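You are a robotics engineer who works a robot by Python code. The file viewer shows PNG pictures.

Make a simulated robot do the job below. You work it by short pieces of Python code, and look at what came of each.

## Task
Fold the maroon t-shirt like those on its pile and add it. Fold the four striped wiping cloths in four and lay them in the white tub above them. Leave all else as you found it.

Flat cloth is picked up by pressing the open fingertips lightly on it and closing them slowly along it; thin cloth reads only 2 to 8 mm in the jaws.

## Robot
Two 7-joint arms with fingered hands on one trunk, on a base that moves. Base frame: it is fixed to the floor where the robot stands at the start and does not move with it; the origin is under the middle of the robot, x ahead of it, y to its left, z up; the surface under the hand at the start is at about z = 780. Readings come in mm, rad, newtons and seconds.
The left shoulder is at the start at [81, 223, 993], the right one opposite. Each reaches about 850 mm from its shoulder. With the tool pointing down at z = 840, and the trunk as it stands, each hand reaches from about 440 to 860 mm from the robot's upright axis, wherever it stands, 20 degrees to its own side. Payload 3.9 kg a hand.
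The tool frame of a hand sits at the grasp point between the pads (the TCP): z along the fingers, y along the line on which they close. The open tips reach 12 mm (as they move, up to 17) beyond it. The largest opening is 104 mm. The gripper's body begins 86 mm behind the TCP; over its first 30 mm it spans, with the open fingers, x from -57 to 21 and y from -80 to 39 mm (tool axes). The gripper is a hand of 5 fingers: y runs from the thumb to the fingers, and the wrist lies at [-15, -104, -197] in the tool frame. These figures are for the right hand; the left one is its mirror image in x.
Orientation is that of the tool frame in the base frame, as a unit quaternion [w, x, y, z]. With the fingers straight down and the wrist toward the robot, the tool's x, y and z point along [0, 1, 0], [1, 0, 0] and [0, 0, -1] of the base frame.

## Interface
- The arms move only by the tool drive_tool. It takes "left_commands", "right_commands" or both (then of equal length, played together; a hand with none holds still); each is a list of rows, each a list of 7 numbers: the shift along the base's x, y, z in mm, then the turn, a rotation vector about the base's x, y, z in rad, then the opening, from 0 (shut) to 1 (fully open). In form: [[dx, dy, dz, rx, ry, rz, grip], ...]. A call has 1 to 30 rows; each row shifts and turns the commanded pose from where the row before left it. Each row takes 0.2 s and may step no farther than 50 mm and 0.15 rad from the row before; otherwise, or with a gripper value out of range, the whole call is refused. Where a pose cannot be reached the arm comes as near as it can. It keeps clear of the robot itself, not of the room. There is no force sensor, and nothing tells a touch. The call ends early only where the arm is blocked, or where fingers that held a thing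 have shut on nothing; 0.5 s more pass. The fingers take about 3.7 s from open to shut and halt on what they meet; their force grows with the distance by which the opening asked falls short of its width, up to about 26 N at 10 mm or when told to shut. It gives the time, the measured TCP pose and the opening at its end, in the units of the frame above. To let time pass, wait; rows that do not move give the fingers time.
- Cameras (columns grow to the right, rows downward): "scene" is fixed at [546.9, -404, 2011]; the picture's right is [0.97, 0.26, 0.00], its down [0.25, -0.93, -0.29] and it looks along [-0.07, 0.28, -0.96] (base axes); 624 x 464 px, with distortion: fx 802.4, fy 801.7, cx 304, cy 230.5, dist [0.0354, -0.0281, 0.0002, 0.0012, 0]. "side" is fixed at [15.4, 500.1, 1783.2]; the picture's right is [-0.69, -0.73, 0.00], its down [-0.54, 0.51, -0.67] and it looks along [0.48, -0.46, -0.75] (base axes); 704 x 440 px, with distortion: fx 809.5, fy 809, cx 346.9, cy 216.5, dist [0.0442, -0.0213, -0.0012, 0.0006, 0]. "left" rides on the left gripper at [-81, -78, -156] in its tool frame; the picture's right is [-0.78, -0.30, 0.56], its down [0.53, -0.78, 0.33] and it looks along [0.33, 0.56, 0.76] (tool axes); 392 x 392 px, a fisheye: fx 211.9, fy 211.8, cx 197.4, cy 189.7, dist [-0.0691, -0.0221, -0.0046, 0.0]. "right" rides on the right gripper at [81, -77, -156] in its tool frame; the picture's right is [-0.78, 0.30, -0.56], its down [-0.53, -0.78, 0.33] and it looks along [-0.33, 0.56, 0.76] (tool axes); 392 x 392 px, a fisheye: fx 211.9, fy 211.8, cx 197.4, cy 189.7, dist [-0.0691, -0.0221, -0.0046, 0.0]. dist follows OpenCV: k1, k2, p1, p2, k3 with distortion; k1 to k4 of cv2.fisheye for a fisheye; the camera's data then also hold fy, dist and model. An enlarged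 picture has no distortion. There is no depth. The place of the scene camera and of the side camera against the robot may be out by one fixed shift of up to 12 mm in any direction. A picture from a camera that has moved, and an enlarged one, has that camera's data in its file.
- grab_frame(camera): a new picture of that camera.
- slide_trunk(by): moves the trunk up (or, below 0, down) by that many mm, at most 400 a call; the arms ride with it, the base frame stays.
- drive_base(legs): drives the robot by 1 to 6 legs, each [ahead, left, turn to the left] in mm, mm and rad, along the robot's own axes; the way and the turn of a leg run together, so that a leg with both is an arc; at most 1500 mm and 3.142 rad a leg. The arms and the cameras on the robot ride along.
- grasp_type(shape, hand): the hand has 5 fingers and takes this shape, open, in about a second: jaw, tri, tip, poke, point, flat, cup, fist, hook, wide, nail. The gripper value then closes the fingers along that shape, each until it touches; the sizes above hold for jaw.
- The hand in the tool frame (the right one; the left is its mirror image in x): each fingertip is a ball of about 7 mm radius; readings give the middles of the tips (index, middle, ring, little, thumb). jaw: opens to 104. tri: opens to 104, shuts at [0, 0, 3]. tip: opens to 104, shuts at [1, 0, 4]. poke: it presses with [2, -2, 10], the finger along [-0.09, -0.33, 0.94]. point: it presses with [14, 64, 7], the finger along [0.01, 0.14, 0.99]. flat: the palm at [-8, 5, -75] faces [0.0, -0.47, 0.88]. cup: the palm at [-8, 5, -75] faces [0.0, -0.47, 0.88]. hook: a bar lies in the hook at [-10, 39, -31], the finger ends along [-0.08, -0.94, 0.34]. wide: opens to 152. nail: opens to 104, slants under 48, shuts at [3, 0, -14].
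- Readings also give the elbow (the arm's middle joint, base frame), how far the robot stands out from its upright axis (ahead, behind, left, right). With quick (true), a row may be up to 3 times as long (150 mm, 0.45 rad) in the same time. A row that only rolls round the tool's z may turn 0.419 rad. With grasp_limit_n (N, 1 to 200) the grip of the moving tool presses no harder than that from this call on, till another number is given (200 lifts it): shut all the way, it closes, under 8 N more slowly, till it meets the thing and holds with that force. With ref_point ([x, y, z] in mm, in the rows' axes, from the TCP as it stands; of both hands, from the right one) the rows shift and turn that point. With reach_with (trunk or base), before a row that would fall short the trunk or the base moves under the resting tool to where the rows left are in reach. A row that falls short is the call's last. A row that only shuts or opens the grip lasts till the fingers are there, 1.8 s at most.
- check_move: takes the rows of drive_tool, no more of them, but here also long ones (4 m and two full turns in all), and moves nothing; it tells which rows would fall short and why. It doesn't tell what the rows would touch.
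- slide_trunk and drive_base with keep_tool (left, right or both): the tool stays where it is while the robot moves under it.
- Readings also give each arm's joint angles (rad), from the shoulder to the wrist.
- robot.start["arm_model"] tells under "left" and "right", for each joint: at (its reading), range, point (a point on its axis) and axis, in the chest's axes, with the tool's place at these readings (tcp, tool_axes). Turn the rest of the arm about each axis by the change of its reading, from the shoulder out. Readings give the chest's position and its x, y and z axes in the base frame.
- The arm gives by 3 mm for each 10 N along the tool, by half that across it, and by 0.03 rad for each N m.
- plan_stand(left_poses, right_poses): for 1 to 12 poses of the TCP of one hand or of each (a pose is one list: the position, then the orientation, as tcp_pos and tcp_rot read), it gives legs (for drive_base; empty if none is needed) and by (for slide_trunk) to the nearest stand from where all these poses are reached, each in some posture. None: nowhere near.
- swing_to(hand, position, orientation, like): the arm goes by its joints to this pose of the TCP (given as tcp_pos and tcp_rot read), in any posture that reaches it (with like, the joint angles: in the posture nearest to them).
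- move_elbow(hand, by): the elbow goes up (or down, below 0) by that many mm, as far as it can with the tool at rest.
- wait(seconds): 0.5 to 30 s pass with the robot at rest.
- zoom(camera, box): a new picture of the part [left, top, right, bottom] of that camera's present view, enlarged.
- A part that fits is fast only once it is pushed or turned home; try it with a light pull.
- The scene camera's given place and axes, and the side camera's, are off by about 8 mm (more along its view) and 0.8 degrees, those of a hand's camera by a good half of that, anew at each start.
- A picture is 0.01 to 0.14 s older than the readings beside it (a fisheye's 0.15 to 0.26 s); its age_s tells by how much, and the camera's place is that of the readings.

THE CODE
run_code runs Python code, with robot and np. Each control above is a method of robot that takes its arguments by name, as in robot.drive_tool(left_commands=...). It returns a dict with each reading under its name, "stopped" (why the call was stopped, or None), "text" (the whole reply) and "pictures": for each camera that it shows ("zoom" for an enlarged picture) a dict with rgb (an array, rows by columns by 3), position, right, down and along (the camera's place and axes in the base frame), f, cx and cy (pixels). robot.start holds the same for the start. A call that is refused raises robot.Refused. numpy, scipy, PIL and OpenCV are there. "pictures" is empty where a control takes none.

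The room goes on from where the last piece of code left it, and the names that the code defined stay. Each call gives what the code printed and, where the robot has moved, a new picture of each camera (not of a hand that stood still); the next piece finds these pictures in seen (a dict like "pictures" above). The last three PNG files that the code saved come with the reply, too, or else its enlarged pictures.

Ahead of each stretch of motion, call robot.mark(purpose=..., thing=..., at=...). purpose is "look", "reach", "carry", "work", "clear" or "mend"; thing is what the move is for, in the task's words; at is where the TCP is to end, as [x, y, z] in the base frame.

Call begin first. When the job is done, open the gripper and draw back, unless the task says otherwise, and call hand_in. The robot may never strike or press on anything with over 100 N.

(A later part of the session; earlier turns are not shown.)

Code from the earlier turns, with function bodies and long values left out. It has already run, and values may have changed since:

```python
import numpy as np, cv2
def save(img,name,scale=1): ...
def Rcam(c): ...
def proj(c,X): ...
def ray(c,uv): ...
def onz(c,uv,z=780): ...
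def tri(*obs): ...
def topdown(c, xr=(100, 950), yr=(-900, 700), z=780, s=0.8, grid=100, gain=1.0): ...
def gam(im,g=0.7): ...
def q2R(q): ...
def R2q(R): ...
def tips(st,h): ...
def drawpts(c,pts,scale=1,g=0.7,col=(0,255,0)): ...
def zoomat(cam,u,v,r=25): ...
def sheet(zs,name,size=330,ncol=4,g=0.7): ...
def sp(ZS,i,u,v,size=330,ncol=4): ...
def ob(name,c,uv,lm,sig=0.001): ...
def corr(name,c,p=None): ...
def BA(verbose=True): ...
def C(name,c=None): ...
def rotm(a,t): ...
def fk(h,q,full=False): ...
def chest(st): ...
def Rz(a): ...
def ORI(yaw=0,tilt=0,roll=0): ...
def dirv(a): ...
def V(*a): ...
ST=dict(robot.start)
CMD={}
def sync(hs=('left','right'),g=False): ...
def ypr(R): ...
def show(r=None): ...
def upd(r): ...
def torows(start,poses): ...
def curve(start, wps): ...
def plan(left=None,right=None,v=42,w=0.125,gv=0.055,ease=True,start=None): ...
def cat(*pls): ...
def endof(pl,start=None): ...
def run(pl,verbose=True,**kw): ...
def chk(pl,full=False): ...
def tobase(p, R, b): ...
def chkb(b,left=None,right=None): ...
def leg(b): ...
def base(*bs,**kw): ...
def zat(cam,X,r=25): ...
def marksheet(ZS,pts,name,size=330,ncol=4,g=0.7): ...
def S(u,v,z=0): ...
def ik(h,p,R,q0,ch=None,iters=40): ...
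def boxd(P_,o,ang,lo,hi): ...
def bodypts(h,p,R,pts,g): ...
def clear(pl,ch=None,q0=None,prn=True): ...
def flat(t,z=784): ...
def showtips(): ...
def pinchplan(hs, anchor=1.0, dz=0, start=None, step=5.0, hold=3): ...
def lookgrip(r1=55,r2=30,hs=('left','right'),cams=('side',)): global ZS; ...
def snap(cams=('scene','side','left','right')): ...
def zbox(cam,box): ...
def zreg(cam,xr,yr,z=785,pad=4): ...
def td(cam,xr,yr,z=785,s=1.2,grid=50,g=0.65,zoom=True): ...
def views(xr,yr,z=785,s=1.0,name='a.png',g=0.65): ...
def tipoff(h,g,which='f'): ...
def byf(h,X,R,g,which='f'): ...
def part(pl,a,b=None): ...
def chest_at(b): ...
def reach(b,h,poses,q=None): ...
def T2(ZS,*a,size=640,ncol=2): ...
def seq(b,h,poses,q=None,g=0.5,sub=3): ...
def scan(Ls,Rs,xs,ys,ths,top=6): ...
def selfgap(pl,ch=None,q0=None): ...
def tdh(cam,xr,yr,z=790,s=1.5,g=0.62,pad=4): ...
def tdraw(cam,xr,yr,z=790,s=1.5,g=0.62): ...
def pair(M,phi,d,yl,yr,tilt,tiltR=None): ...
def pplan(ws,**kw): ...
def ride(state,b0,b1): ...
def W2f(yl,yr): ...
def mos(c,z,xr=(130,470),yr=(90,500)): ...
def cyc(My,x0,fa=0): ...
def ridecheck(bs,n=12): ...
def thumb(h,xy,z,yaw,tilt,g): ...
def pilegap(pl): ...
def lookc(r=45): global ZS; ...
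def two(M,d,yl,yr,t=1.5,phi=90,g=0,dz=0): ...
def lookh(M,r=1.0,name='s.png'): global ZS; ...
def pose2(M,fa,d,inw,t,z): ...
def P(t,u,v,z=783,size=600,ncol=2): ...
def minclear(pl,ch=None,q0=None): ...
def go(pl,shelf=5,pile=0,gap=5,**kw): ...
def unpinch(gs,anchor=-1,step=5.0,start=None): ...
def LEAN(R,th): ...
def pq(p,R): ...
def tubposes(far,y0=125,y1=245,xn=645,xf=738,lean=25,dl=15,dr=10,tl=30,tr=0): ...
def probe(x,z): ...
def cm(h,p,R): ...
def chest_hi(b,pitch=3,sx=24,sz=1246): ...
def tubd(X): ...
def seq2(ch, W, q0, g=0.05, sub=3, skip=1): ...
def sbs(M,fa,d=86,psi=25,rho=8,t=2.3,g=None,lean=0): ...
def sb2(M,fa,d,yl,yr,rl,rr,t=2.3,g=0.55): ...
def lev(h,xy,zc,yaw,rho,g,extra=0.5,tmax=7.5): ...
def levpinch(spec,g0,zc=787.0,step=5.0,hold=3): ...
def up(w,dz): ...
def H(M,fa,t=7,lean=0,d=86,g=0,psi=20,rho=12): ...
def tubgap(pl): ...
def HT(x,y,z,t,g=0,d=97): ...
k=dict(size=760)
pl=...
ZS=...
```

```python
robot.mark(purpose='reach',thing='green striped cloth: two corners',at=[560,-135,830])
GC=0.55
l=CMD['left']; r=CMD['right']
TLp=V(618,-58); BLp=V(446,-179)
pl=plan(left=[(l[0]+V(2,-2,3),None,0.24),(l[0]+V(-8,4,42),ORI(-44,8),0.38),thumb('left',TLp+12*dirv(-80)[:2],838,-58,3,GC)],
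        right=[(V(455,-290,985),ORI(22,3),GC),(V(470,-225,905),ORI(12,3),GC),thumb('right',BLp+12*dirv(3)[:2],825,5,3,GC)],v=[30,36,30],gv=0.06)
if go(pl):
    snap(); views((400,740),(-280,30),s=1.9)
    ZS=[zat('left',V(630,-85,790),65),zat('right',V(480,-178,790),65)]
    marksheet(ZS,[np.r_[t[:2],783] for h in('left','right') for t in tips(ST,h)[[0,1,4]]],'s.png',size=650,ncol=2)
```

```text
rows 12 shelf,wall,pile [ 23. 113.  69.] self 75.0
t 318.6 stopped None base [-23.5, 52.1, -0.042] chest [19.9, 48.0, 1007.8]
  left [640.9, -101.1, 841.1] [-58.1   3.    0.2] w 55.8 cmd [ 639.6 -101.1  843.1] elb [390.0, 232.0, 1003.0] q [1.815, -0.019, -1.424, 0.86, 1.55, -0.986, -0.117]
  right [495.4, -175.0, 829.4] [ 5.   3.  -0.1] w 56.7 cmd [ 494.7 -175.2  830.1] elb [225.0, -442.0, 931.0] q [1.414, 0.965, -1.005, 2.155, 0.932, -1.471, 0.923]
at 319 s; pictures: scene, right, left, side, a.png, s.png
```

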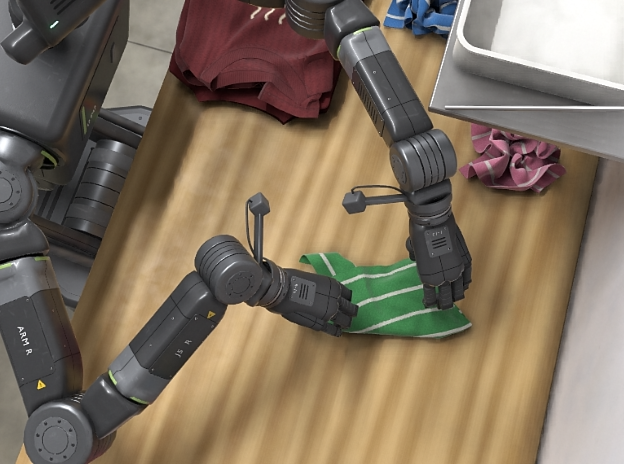

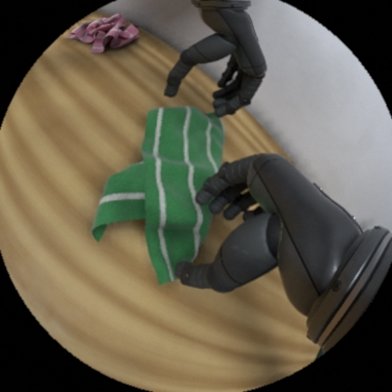

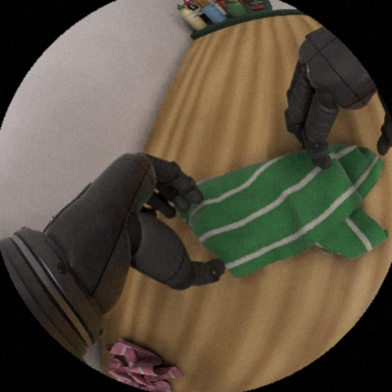

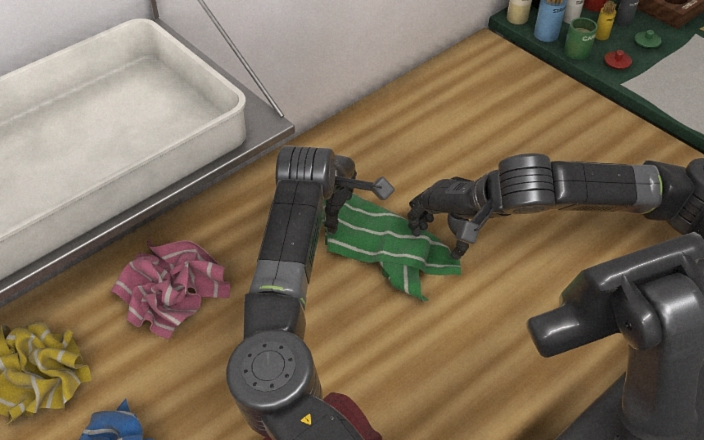

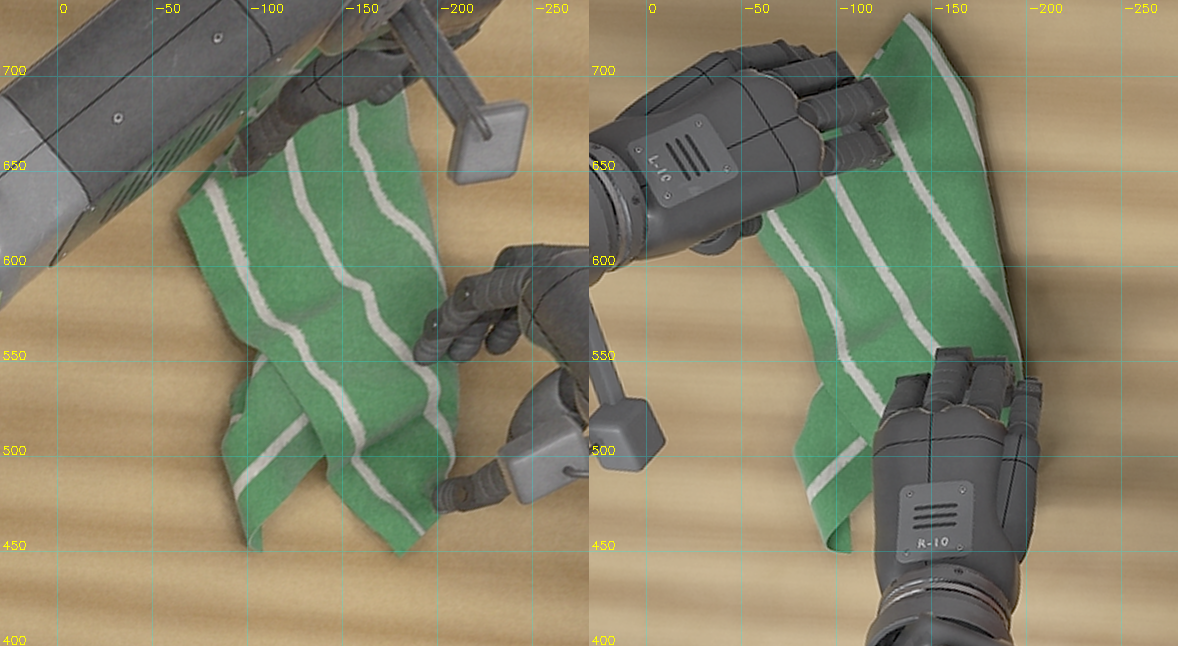

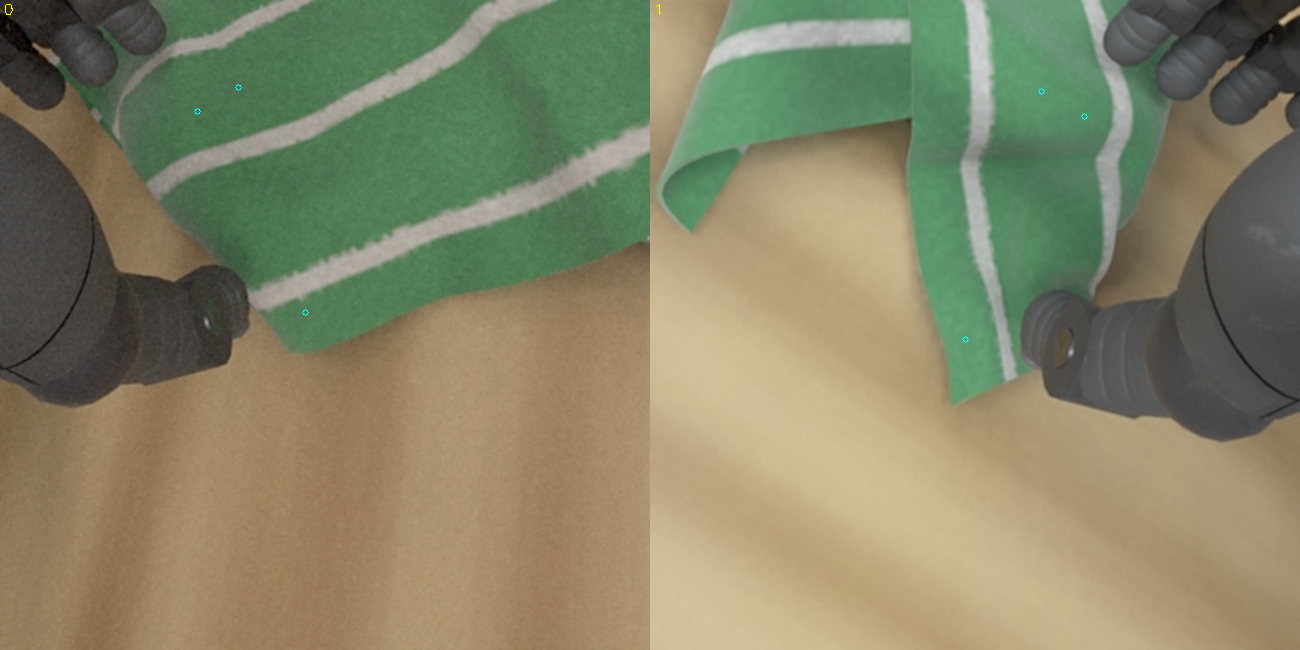

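```python
def cornerpinch(spec,g,zc=786.2,lift=V(0,0,35),tilt=1.6):
    a={h:[thumb(h,xy,zc+9,yaw,tilt,g),thumb(h,xy,zc,yaw,tilt,g)] for h,(xy,yaw) in spec.items()}
    p1=plan(**a,v=[18,7],ease=False)
    p2=pinchplan(list(spec),anchor=-1,start=endof(p1),step=5.0,hold=3)
    e=endof(p2); p3=plan(**{h:[(e[h][0]+lift,)] for h in spec},v=14,ease=False,start=e)
    return cat(p1,p2,p3)
pl=cornerpinch({'left':(V(623,-72),-60),'right':(V(458,-177),6)},GC,lift=V(-4,-2,35))
if go(pl,grasp_limit_n=15): showtips()
snap(); M=V(560,-135,800)
ZS=[zat('left',ST['left_tcp_pos'],70),zat('right',ST['right_tcp_pos'],70),zat('scene',M,110),zat('side',M,110)]
sheet(ZS,'s.png',size=620,ncol=2)
```

```text
rows 22 shelf,wall,pile [ 44. 151.  63.] self 59.0
t 323.8 stopped None base [-23.5, 52.1, -0.042] chest [20.1, 47.7, 1007.6]
  left [652.7, -129.3, 824.1] [-60.1   1.5  -0.1] w 9.6 cmd [ 650.8 -129.1  825.4] elb [377.0, 170.0, 997.0] q [1.792, -0.215, -1.349, 0.522, 1.571, -1.019, -0.335]
  right [518.0, -173.1, 824.9] [ 6.   1.5 -0.1] w 8.7 cmd [ 517.2 -172.4  825.4] elb [239.0, -432.0, 929.0] q [1.433, 0.915, -1.023, 2.051, 0.949, -1.454, 0.857]
  left [[-5.0, 12.0, 3.7], [10.6, 11.8, 2.6], [27.6, 7.7, 0.8], [44.0, 8.9, -12.0], [-1.3, -6.3, 1.7]] z [820.7 821.8 823.5 836.3 822.2]
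  right [[6.3, 11.0, 3.9], [-9.9, 9.8, 2.5], [-28.5, 6.1, 1.0], [-42.7, 9.8, -12.3], [2.1, -2.2, -0.3]] z [821.3 822.7 824.1 837.5 825.1]
at 324 s; pictures: scene, right, left, side, s.png
```

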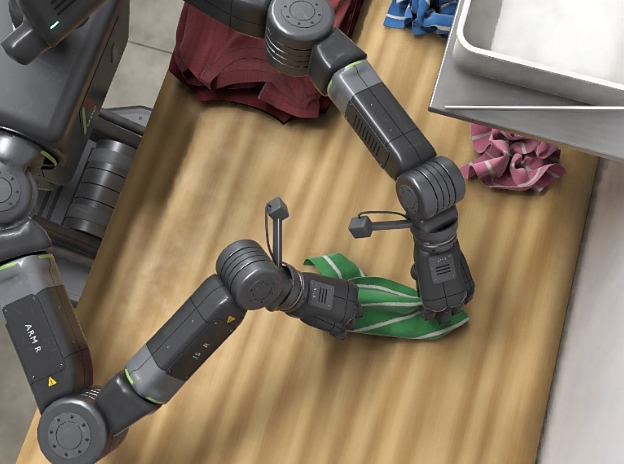

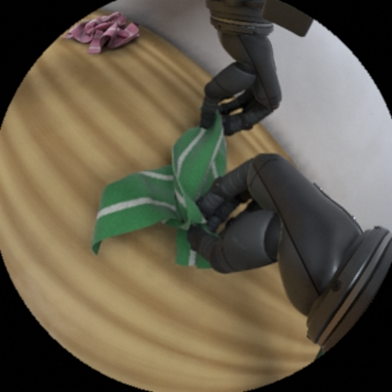

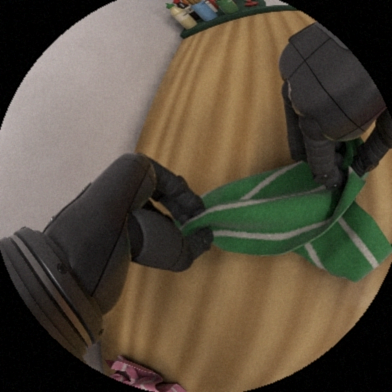

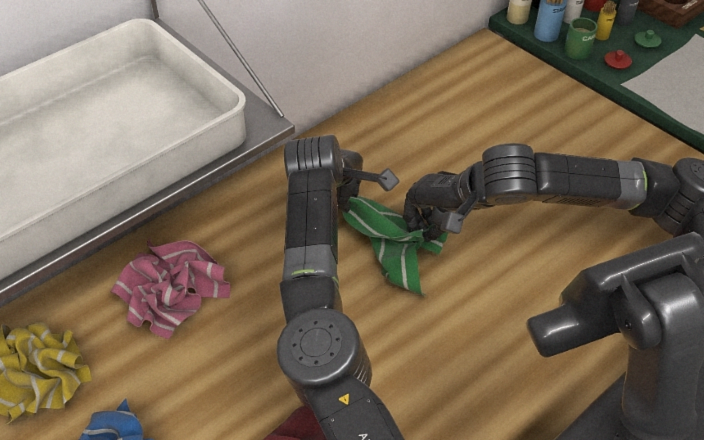

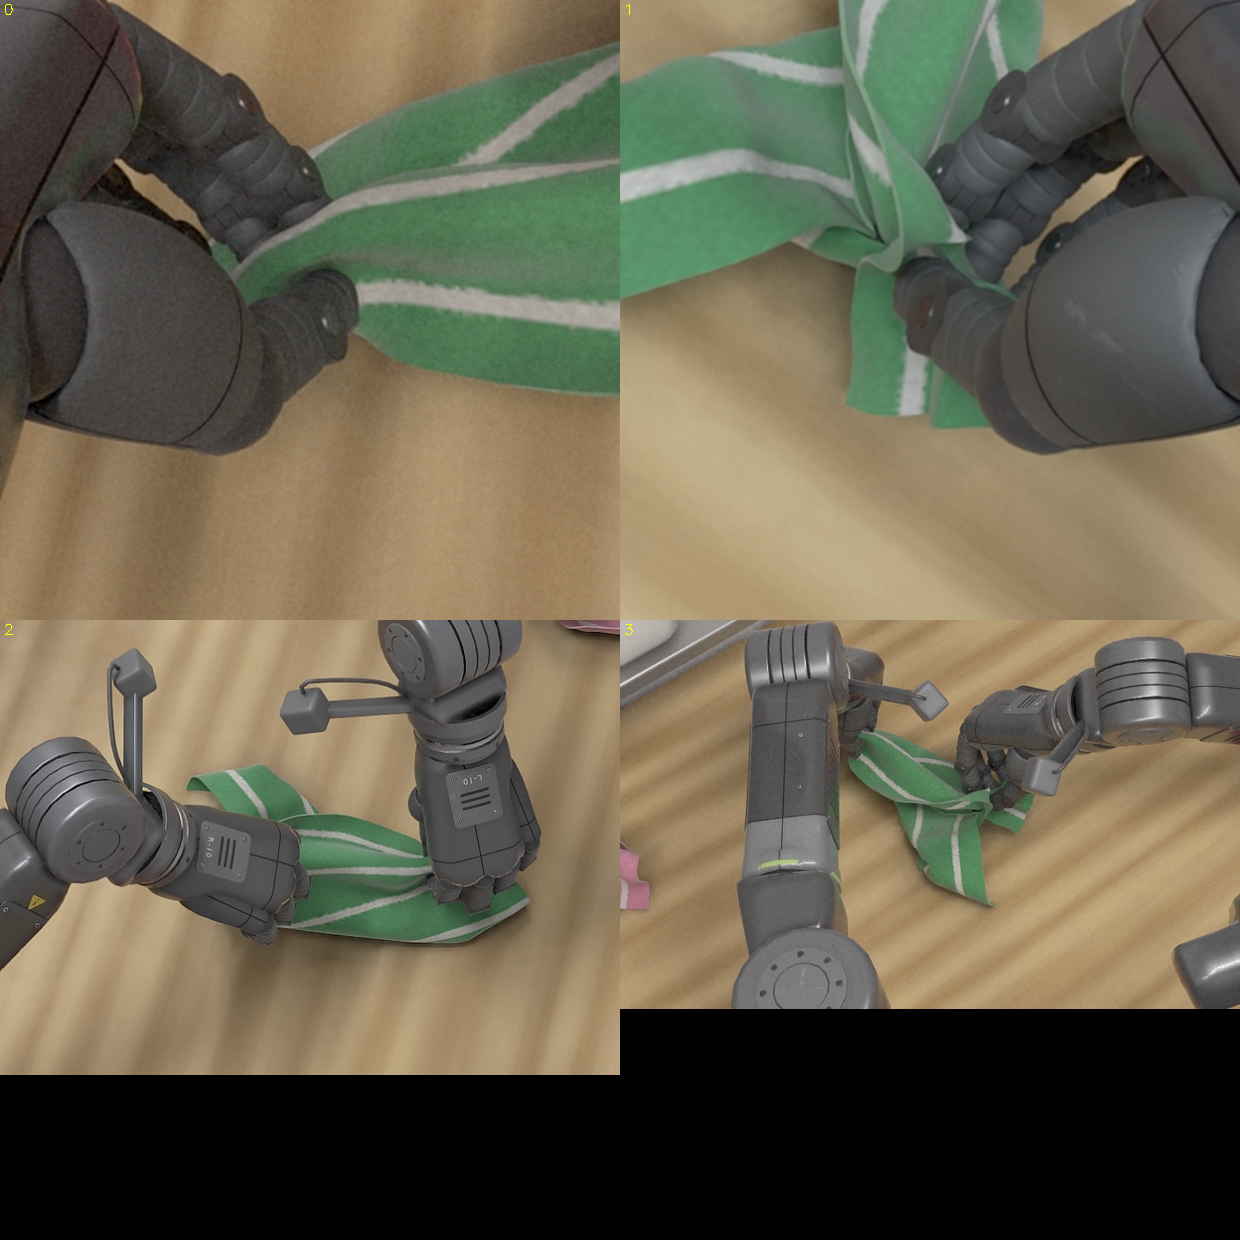

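```python
P_=np.array(ST['right_tcp_pos'])
ZS=[zat('right',P_+V(0,20,-10),50),zat('left',P_+V(0,20,-10),42),zat('side',P_+V(0,20,-10),42),zat('right',P_+V(-20,50,-20),80)]
sheet(ZS,'s.png',size=700,ncol=2)
```

```text
at 324 s; pictures: s.png
```

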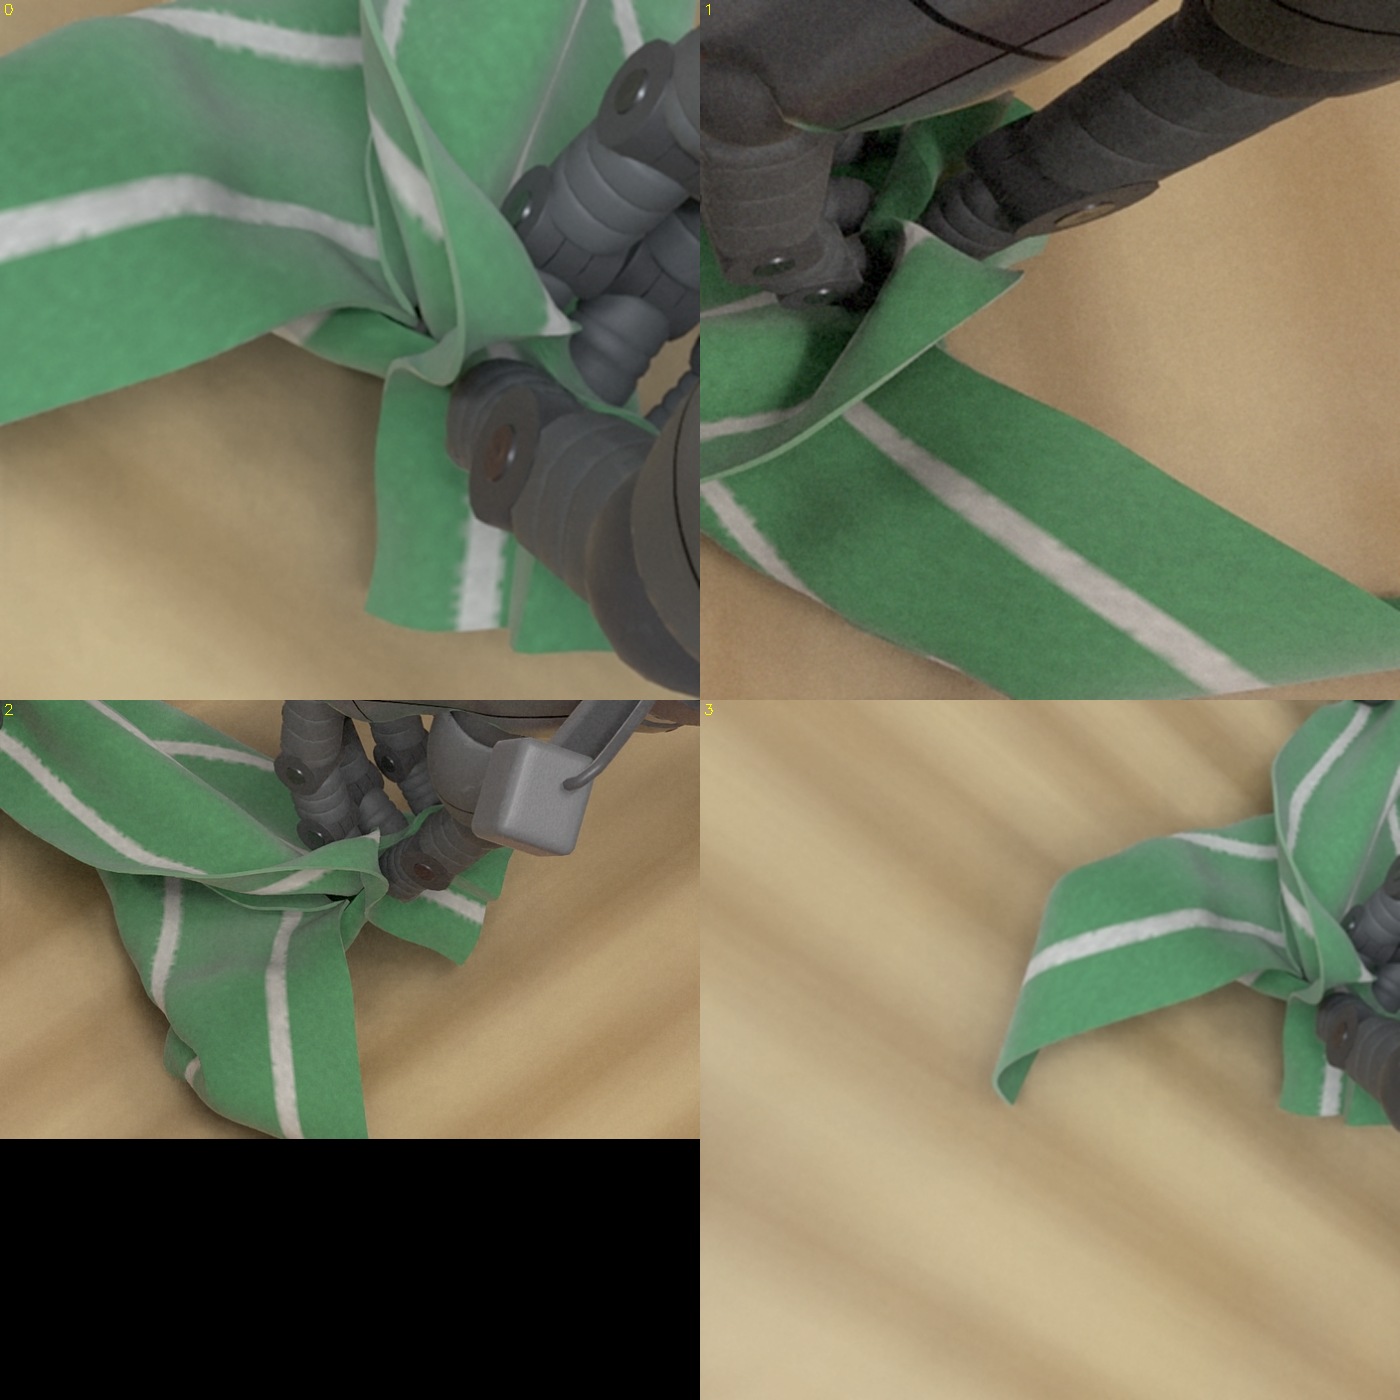

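```python
robot.mark(purpose='mend',thing='green striped cloth: hang it from one corner to free the next',at=[480,-85,1150])
l=CMD['left']; r=CMD['right']
p1=plan(left=[(l[0],)],right=[(r[0]+V(-4,0,0),None,0.28)],gv=0.06,ease=False)
p2=plan(left=[(l[0]+V(-10,-4,18),),(V(560,-135,925),ORI(-50,3)),(V(500,-110,1060),ORI(-40,4)),(V(480,-85,1150),ORI(-35,6))],
        right=[(r[0]+V(-10,-12,40),None,0.36),(V(480,-290,900),ORI(25,3),0.45),(V(470,-335,905),ORI(35,3),0.45),(V(468,-340,905),ORI(38,3),0.45)],v=[24,36,38,28],start=endof(p1))
if go(cat(p1,p2)):
    upd(robot.wait(seconds=1.5)); snap(); M=V(480,-85,970)
    ZS=[zat('left',M,75),zat('right',M,110),zat('side',M,130),zat('scene',M,110)]
    sheet(ZS,'s.png',size=740,ncol=2)
```

```text
rows 19 shelf,wall,pile [ 19. 155.  83.] self 50.0
t 329.0 stopped None base [-23.5, 52.1, -0.042] chest [19.0, 47.4, 1007.7]
  left [480.6, -84.5, 1148.0] [-35.2   5.8   0.2] w 9.3 cmd [ 480.  -85. 1150.] elb [329.0, 263.0, 1193.0] q [2.428, 0.066, -1.286, 1.234, 1.583, -1.473, 0.71]
  right [469.5, -340.8, 903.8] [37.9  3.1 -0. ] w 45.9 cmd [ 468. -340.  905.] elb [116.0, -495.0, 980.0] q [1.415, 1.358, -0.791, 1.772, 1.775, -1.3, -0.307]
at 332 s; pictures: scene, right, left, side, s.png
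```

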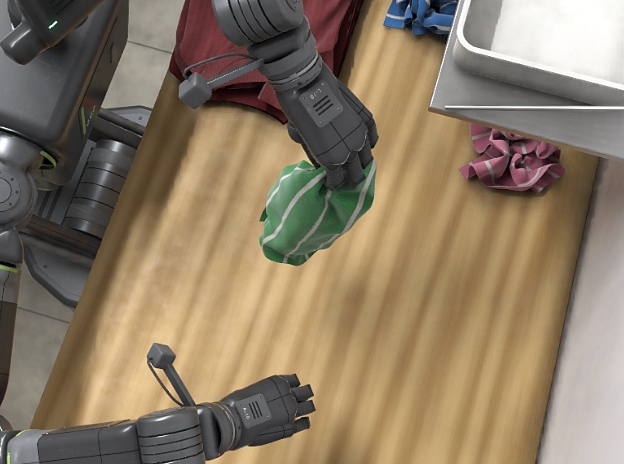

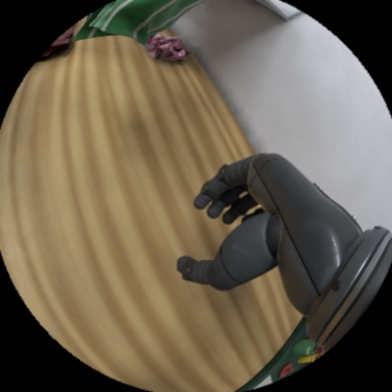

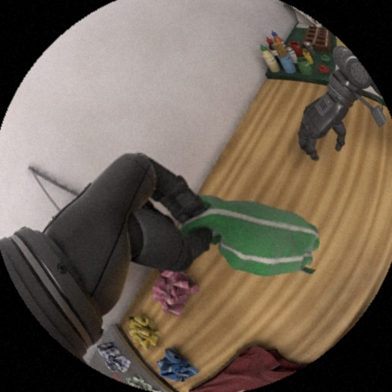

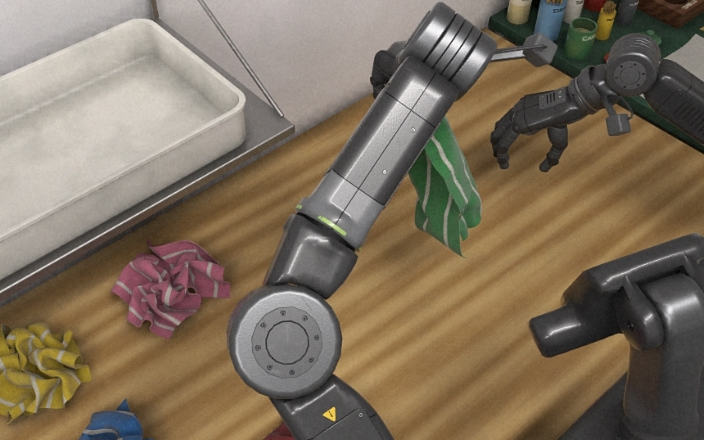

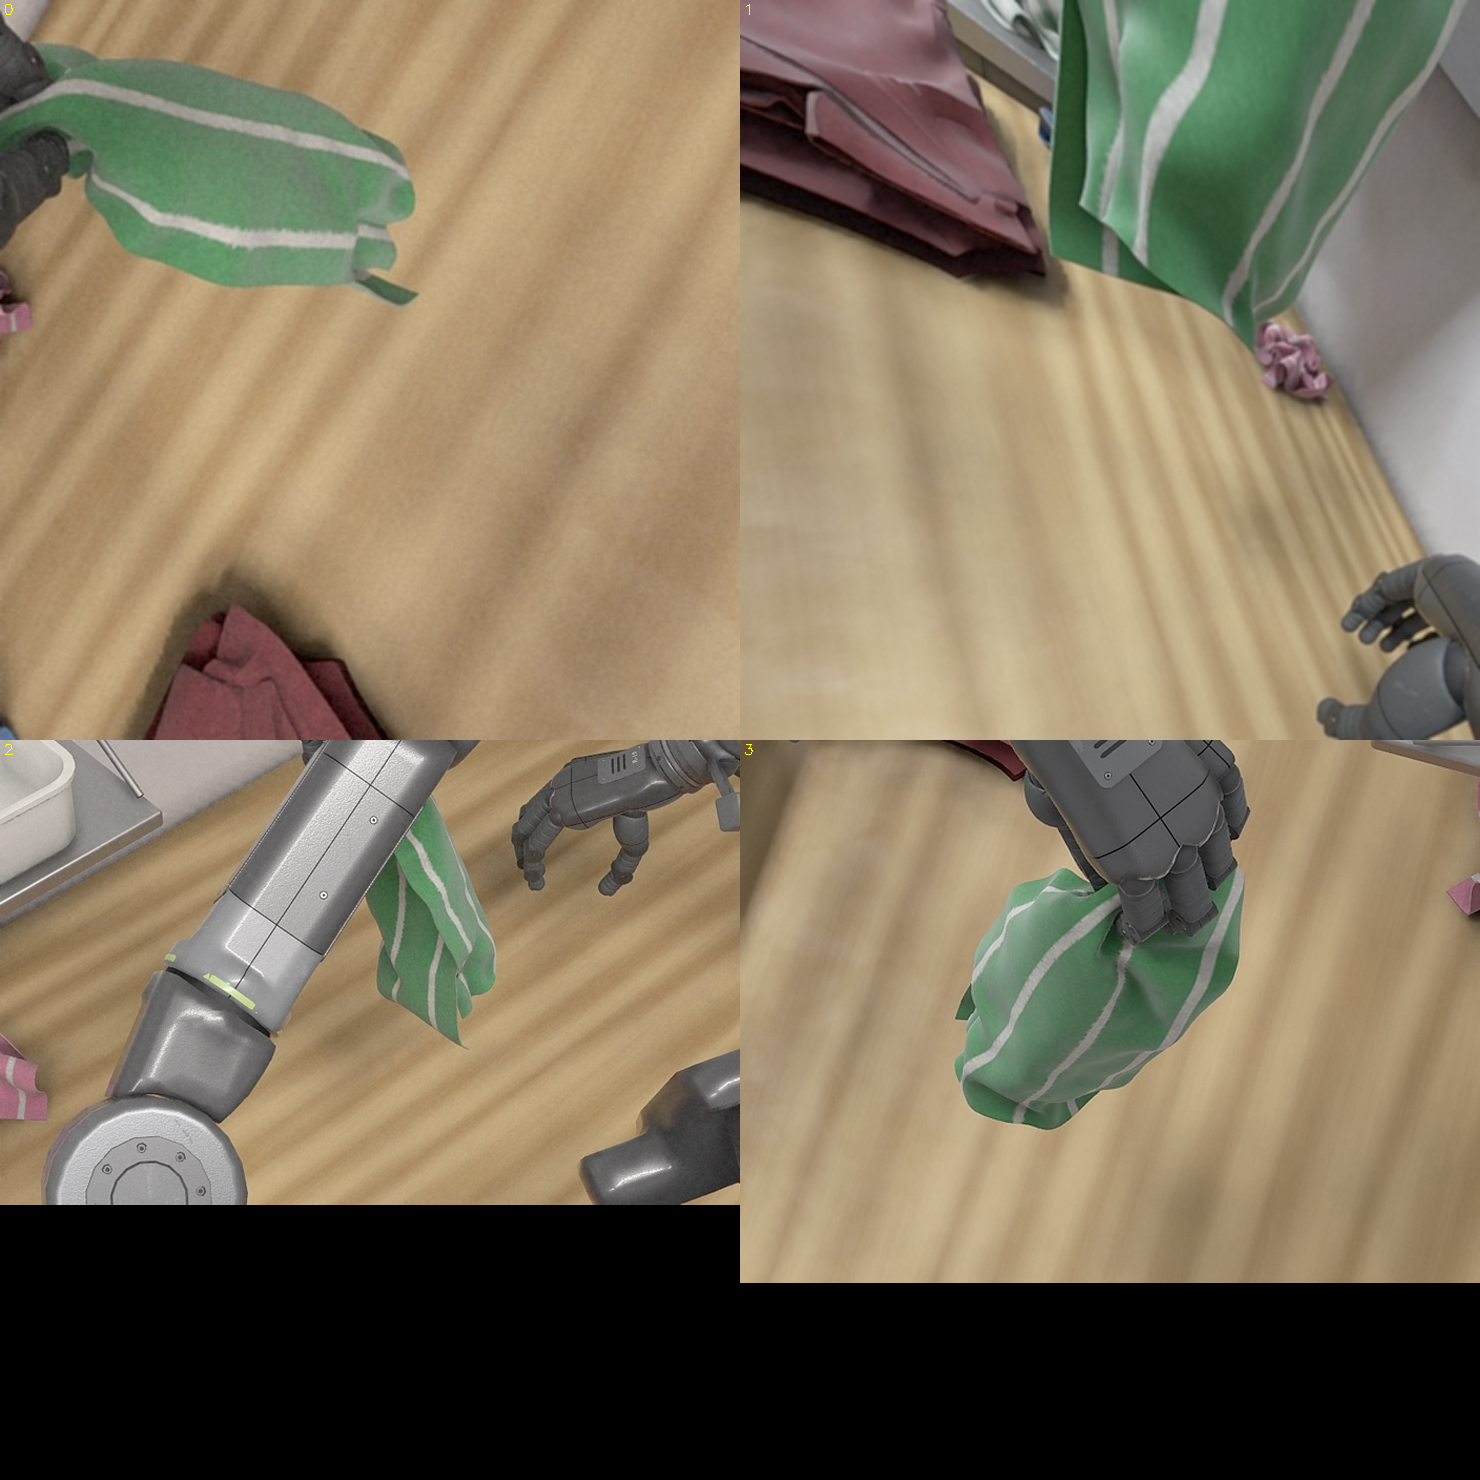

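```python
ZS=[zbox('left',[270,215,335,285]),zbox('right',[62,0,152,55]),zbox('side',[410,170,500,265]),zbox('scene',[250,180,330,270])]
sheet(ZS,'s.png',size=740,ncol=2)
```

```text
at 332 s; pictures: s.png
```

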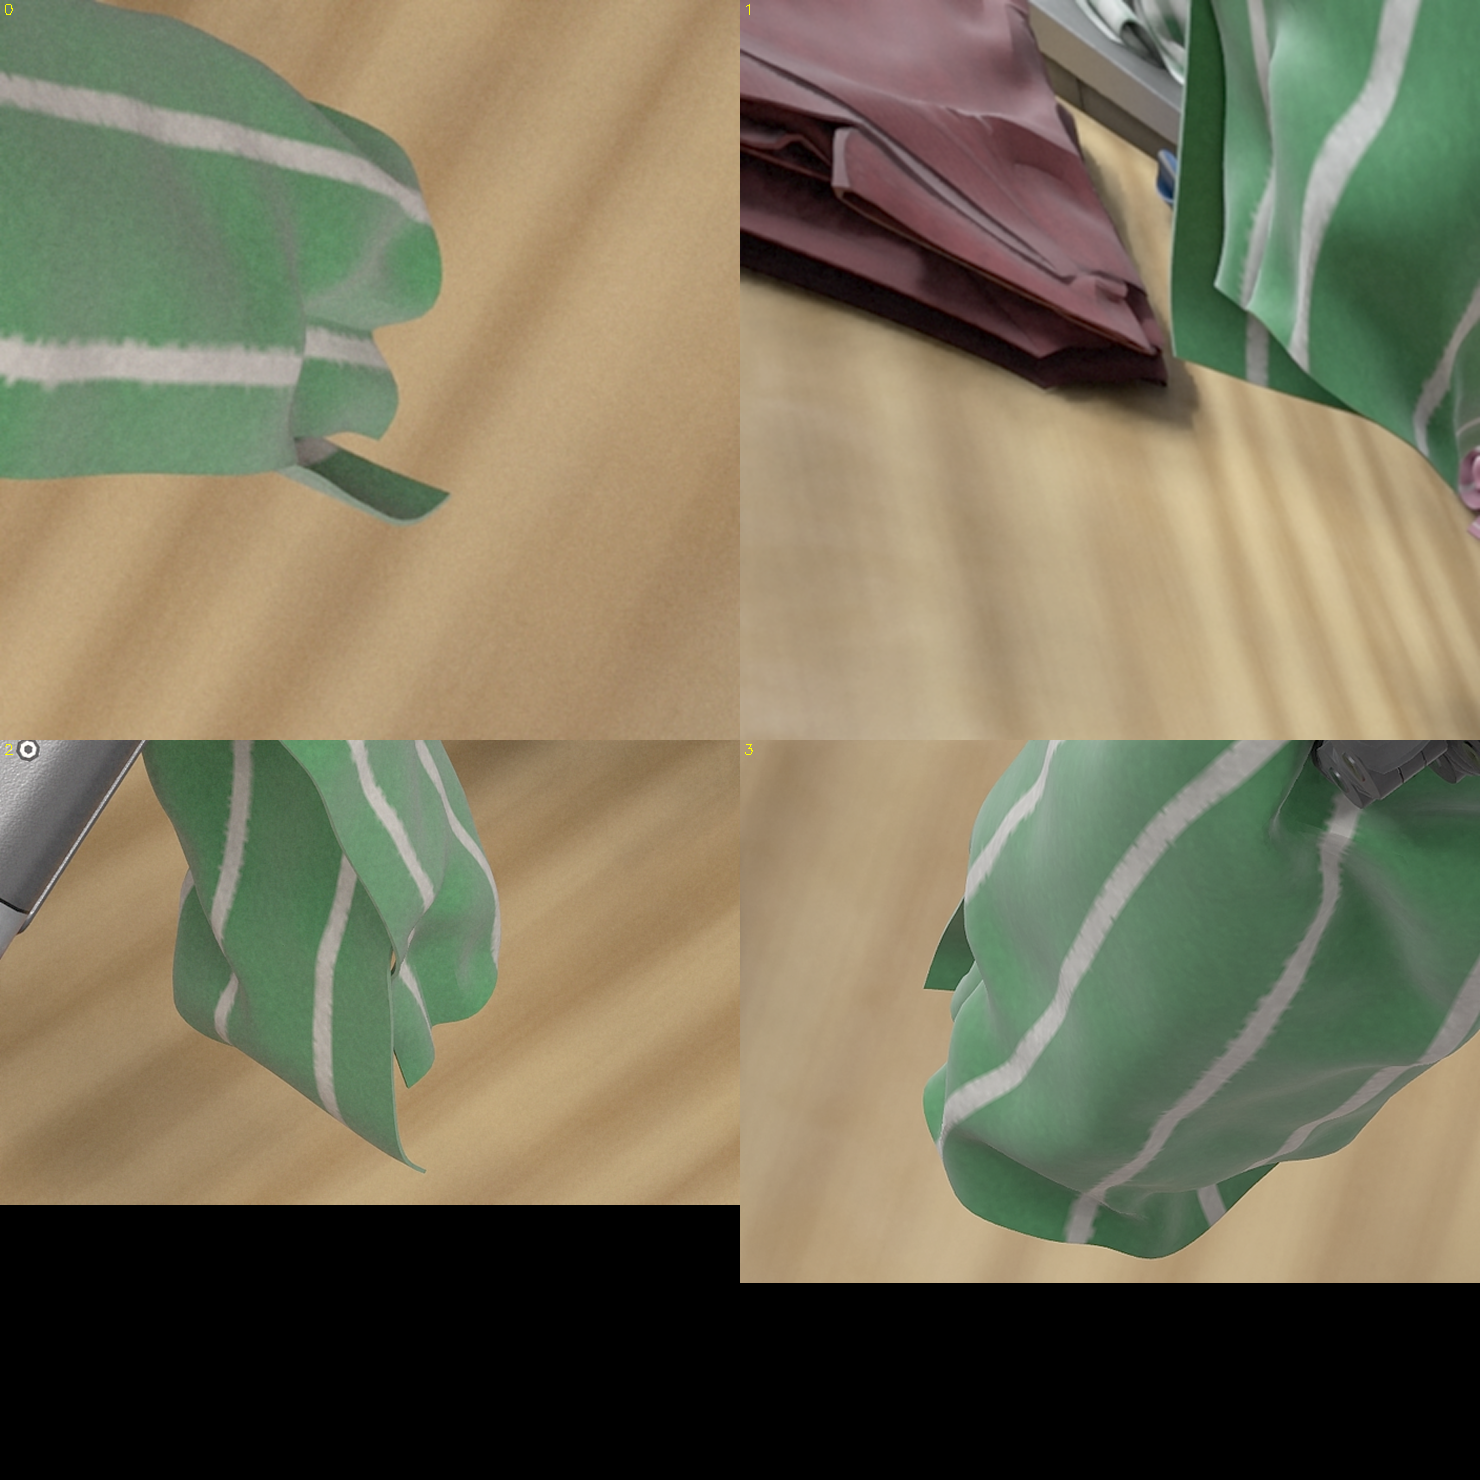

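```python
k=dict(size=740)
print('A (sticks out)',T2(ZS,(0,450,493),(1,1176,357),(2,426,1171),(3,924,988),**k))
print('A stripe end',T2(ZS,(1,1259,384),(2,336,1116),(0,320,448),**k))
print('B',T2(ZS,(0,378,438),(1,1215,287),(2,408,1088),**k))
print('B s1 end',T2(ZS,(0,376,347),(1,1249,306),(2,431,1026),**k))
print('s2 end',T2(ZS,(0,423,210),(1,1299,367),(2,496,962),(3,940,1143),**k))
print('s3 end',T2(ZS,(1,1422,447),(3,1076,1243),**k))
```

```text
A (sticks out) (array([ 392. , -102.9,  940.8]), [1.1, 0.5, 0.6, 0.8])
A stripe end (array([417. , -98.1, 942. ]), [2.0, 4.6, 2.8])
B (array([ 403.3, -105.3,  964.4]), [1.0, 0.5, 1.1])
B s1 end (array([ 408.8, -121. ,  971.4]), [0.7, 1.8, 2.0])
s2 end (array([ 411. , -148.7,  975.9]), [1.6, 1.2, 0.5, 2.1])
s3 end (array([ 445.2, -160.3,  973.6]), [0.8, 0.8])
at 332 s; pictures: none, as the robot has not moved
```

```python
b=ST['robot x, y, heading']; L0=np.array(ST['left_tcp_pos']); A0=V(392,-103,941); relA=A0-L0
for dlt in(40,55,70):
  for cp in[(470,20,1150),(500,-20,1140),(450,40,1150)]:
    for roll in(60,80):
        A=V(*cp)+Rz(dlt)@relA; ad=13+dlt
        Rr=ORI(ad-90,0,roll); f=dirv(ad)
        a=seq(b,'left',[(V(*cp),ORI(-35+dlt,6))]*2,g=0); c_=seq(b,'right',[(A-f*70+V(0,0,10),Rr),(A+f*14+V(0,0,11),Rr),(A+f*14+V(0,0,11),Rr)],g=.3,sub=4)
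        print(dlt,cp,roll,A.round(),a[:4],c_[:4],c_[4].round(2))
print((ORI(0,0,80)@V(0,0,1)).round(2),(ORI(0,0,80)@V(1,0,0)).round(2))
```

```text
40 (470, 20, 1150) 60 [414. -51. 943.] (0.22, 6, 0, 73) (0.0, 4, 244, 218) [ 1.44  0.74 -0.97  2.51  0.55 -1.75  2.44]
40 (470, 20, 1150) 80 [414. -51. 943.] (0.22, 6, 0, 73) (0.0, 4, 328, 218) [ 1.69  0.97 -1.59  2.51  0.   -1.42  3.  ]
40 (500, -20, 1140) 60 [444. -91. 933.] (0.27, 6, 0, 48) (0.0, 4, 154, 227) [ 1.37  0.95 -0.93  2.51  0.57 -1.48  2.37]
40 (500, -20, 1140) 80 [444. -91. 933.] (0.27, 6, 0, 48) (0.0, 4, 178, 226) [ 1.61  1.14 -1.54  2.51 -0.02 -1.15  2.98]
40 (450, 40, 1150) 60 [394. -31. 943.] (0.19, 6, 0, 92) (0.0, 4, 298, 225) [ 1.51  0.64 -1.04  2.51  0.53 -1.88  2.53]
40 (450, 40, 1150) 80 [394. -31. 943.] (0.19, 6, 0, 92) (0.0, 4, 442, 224) [ 1.67  0.85 -1.6   2.51 -0.01 -1.59  3.  ]
55 (470, 20, 1150) 60 [434. -63. 943.] (0.1, 6, 0, 72) (0.0, 4, 43, 209) [ 1.38  1.   -0.9   2.51  0.76 -1.2   2.18]
55 (470, 20, 1150) 80 [434. -63. 943.] (0.1, 6, 0, 72) (0.0, 4, 51, 208) [ 1.53  1.2  -1.39  2.51  0.12 -0.78  2.83]
55 (500, -20, 1140) 60 [ 464. -103.  933.] (0.15, 6, 0, 55) (0.08, 4, 0, 221) [ 1.32  1.14 -0.88  2.41  0.83 -0.99  2.05]
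55 (500, -20, 1140) 80 [ 464. -103.  933.] (0.15, 6, 0, 55) (0.08, 4, 0, 221) [-0.46  2.14  0.4   2.42  2.61  0.69  0.65]
55 (450, 40, 1150) 60 [414. -43. 943.] (0.08, 6, 0, 92) (0.0, 4, 108, 211) [ 1.39  0.92 -0.9   2.51  0.72 -1.32  2.24]
55 (450, 40, 1150) 80 [414. -43. 943.] (0.08, 6, 0, 92) (0.0, 4, 123, 213) [ 1.48  1.13 -1.35  2.51  0.11 -0.91  2.82]
70 (470, 20, 1150) 60 [457. -69. 943.] (0.0, 6, 0, 74) (0.21, 4, 0, 194) [ 1.38  1.1  -0.91  2.3   1.13 -0.83  1.73]
70 (470, 20, 1150) 80 [457. -69. 943.] (0.0, 6, 0, 74) (0.21, 4, 0, 198) [ 1.2   1.19 -0.97  2.31  0.82 -0.36  2.06]
70 (500, -20, 1140) 60 [ 487. -109.  933.] (0.03, 6, 0, 56) (0.34, 4, 0, 214) [ 1.36  1.16 -0.92  2.17  1.3  -0.72  1.49]
70 (500, -20, 1140) 80 [ 487. -109.  933.] (0.03, 6, 0, 56) (0.33, 5, 0, 214) [ 1.52  1.28 -1.36  2.16  1.18 -0.13  1.75]
70 (450, 40, 1150) 60 [437. -49. 943.] (0.0, 6, 0, 94) (0.13, 4, 0, 193) [ 1.38  1.06 -0.91  2.38  1.04 -0.9   1.84]
70 (450, 40, 1150) 80 [437. -49. 943.] (0.0, 6, 0, 94) (0.12, 4, 0, 202) [ 1.1   1.13 -0.87  2.39  0.71 -0.47  2.14]
[ 0.    0.98 -0.17] [0.   0.17 0.98]
at 332 s; pictures: none, as the robot has not moved
```

```python
import inspect, time
snap(); show()
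save(np.hstack([cv2.resize(gam(seen['scene']['rgb'],0.7),(int(624*1.3),int(464*1.3)))[:572],cv2.resize(gam(seen['side']['rgb'],0.7),(int(704*1.3),572))]),'a.png')
lookh((430,-95,1030),r=1.2)
```

```text
t 330.7 stopped None base [-23.5, 52.1, -0.042] chest [18.9, 47.4, 1007.8]
  left [480.5, -84.6, 1147.8] [-35.3   5.8   0.2] w 9.3 cmd [ 480.  -85. 1150.] elb [329.0, 263.0, 1193.0] q [2.428, 0.066, -1.286, 1.236, 1.583, -1.473, 0.71]
  right [469.4, -340.7, 903.9] [37.9  3.2 -0.1] w 45.9 cmd [ 468. -340.  905.] elb [116.0, -495.0, 980.0] q [1.417, 1.358, -0.791, 1.772, 1.775, -1.3, -0.307]
at 332 s; pictures: a.png, s.png
```

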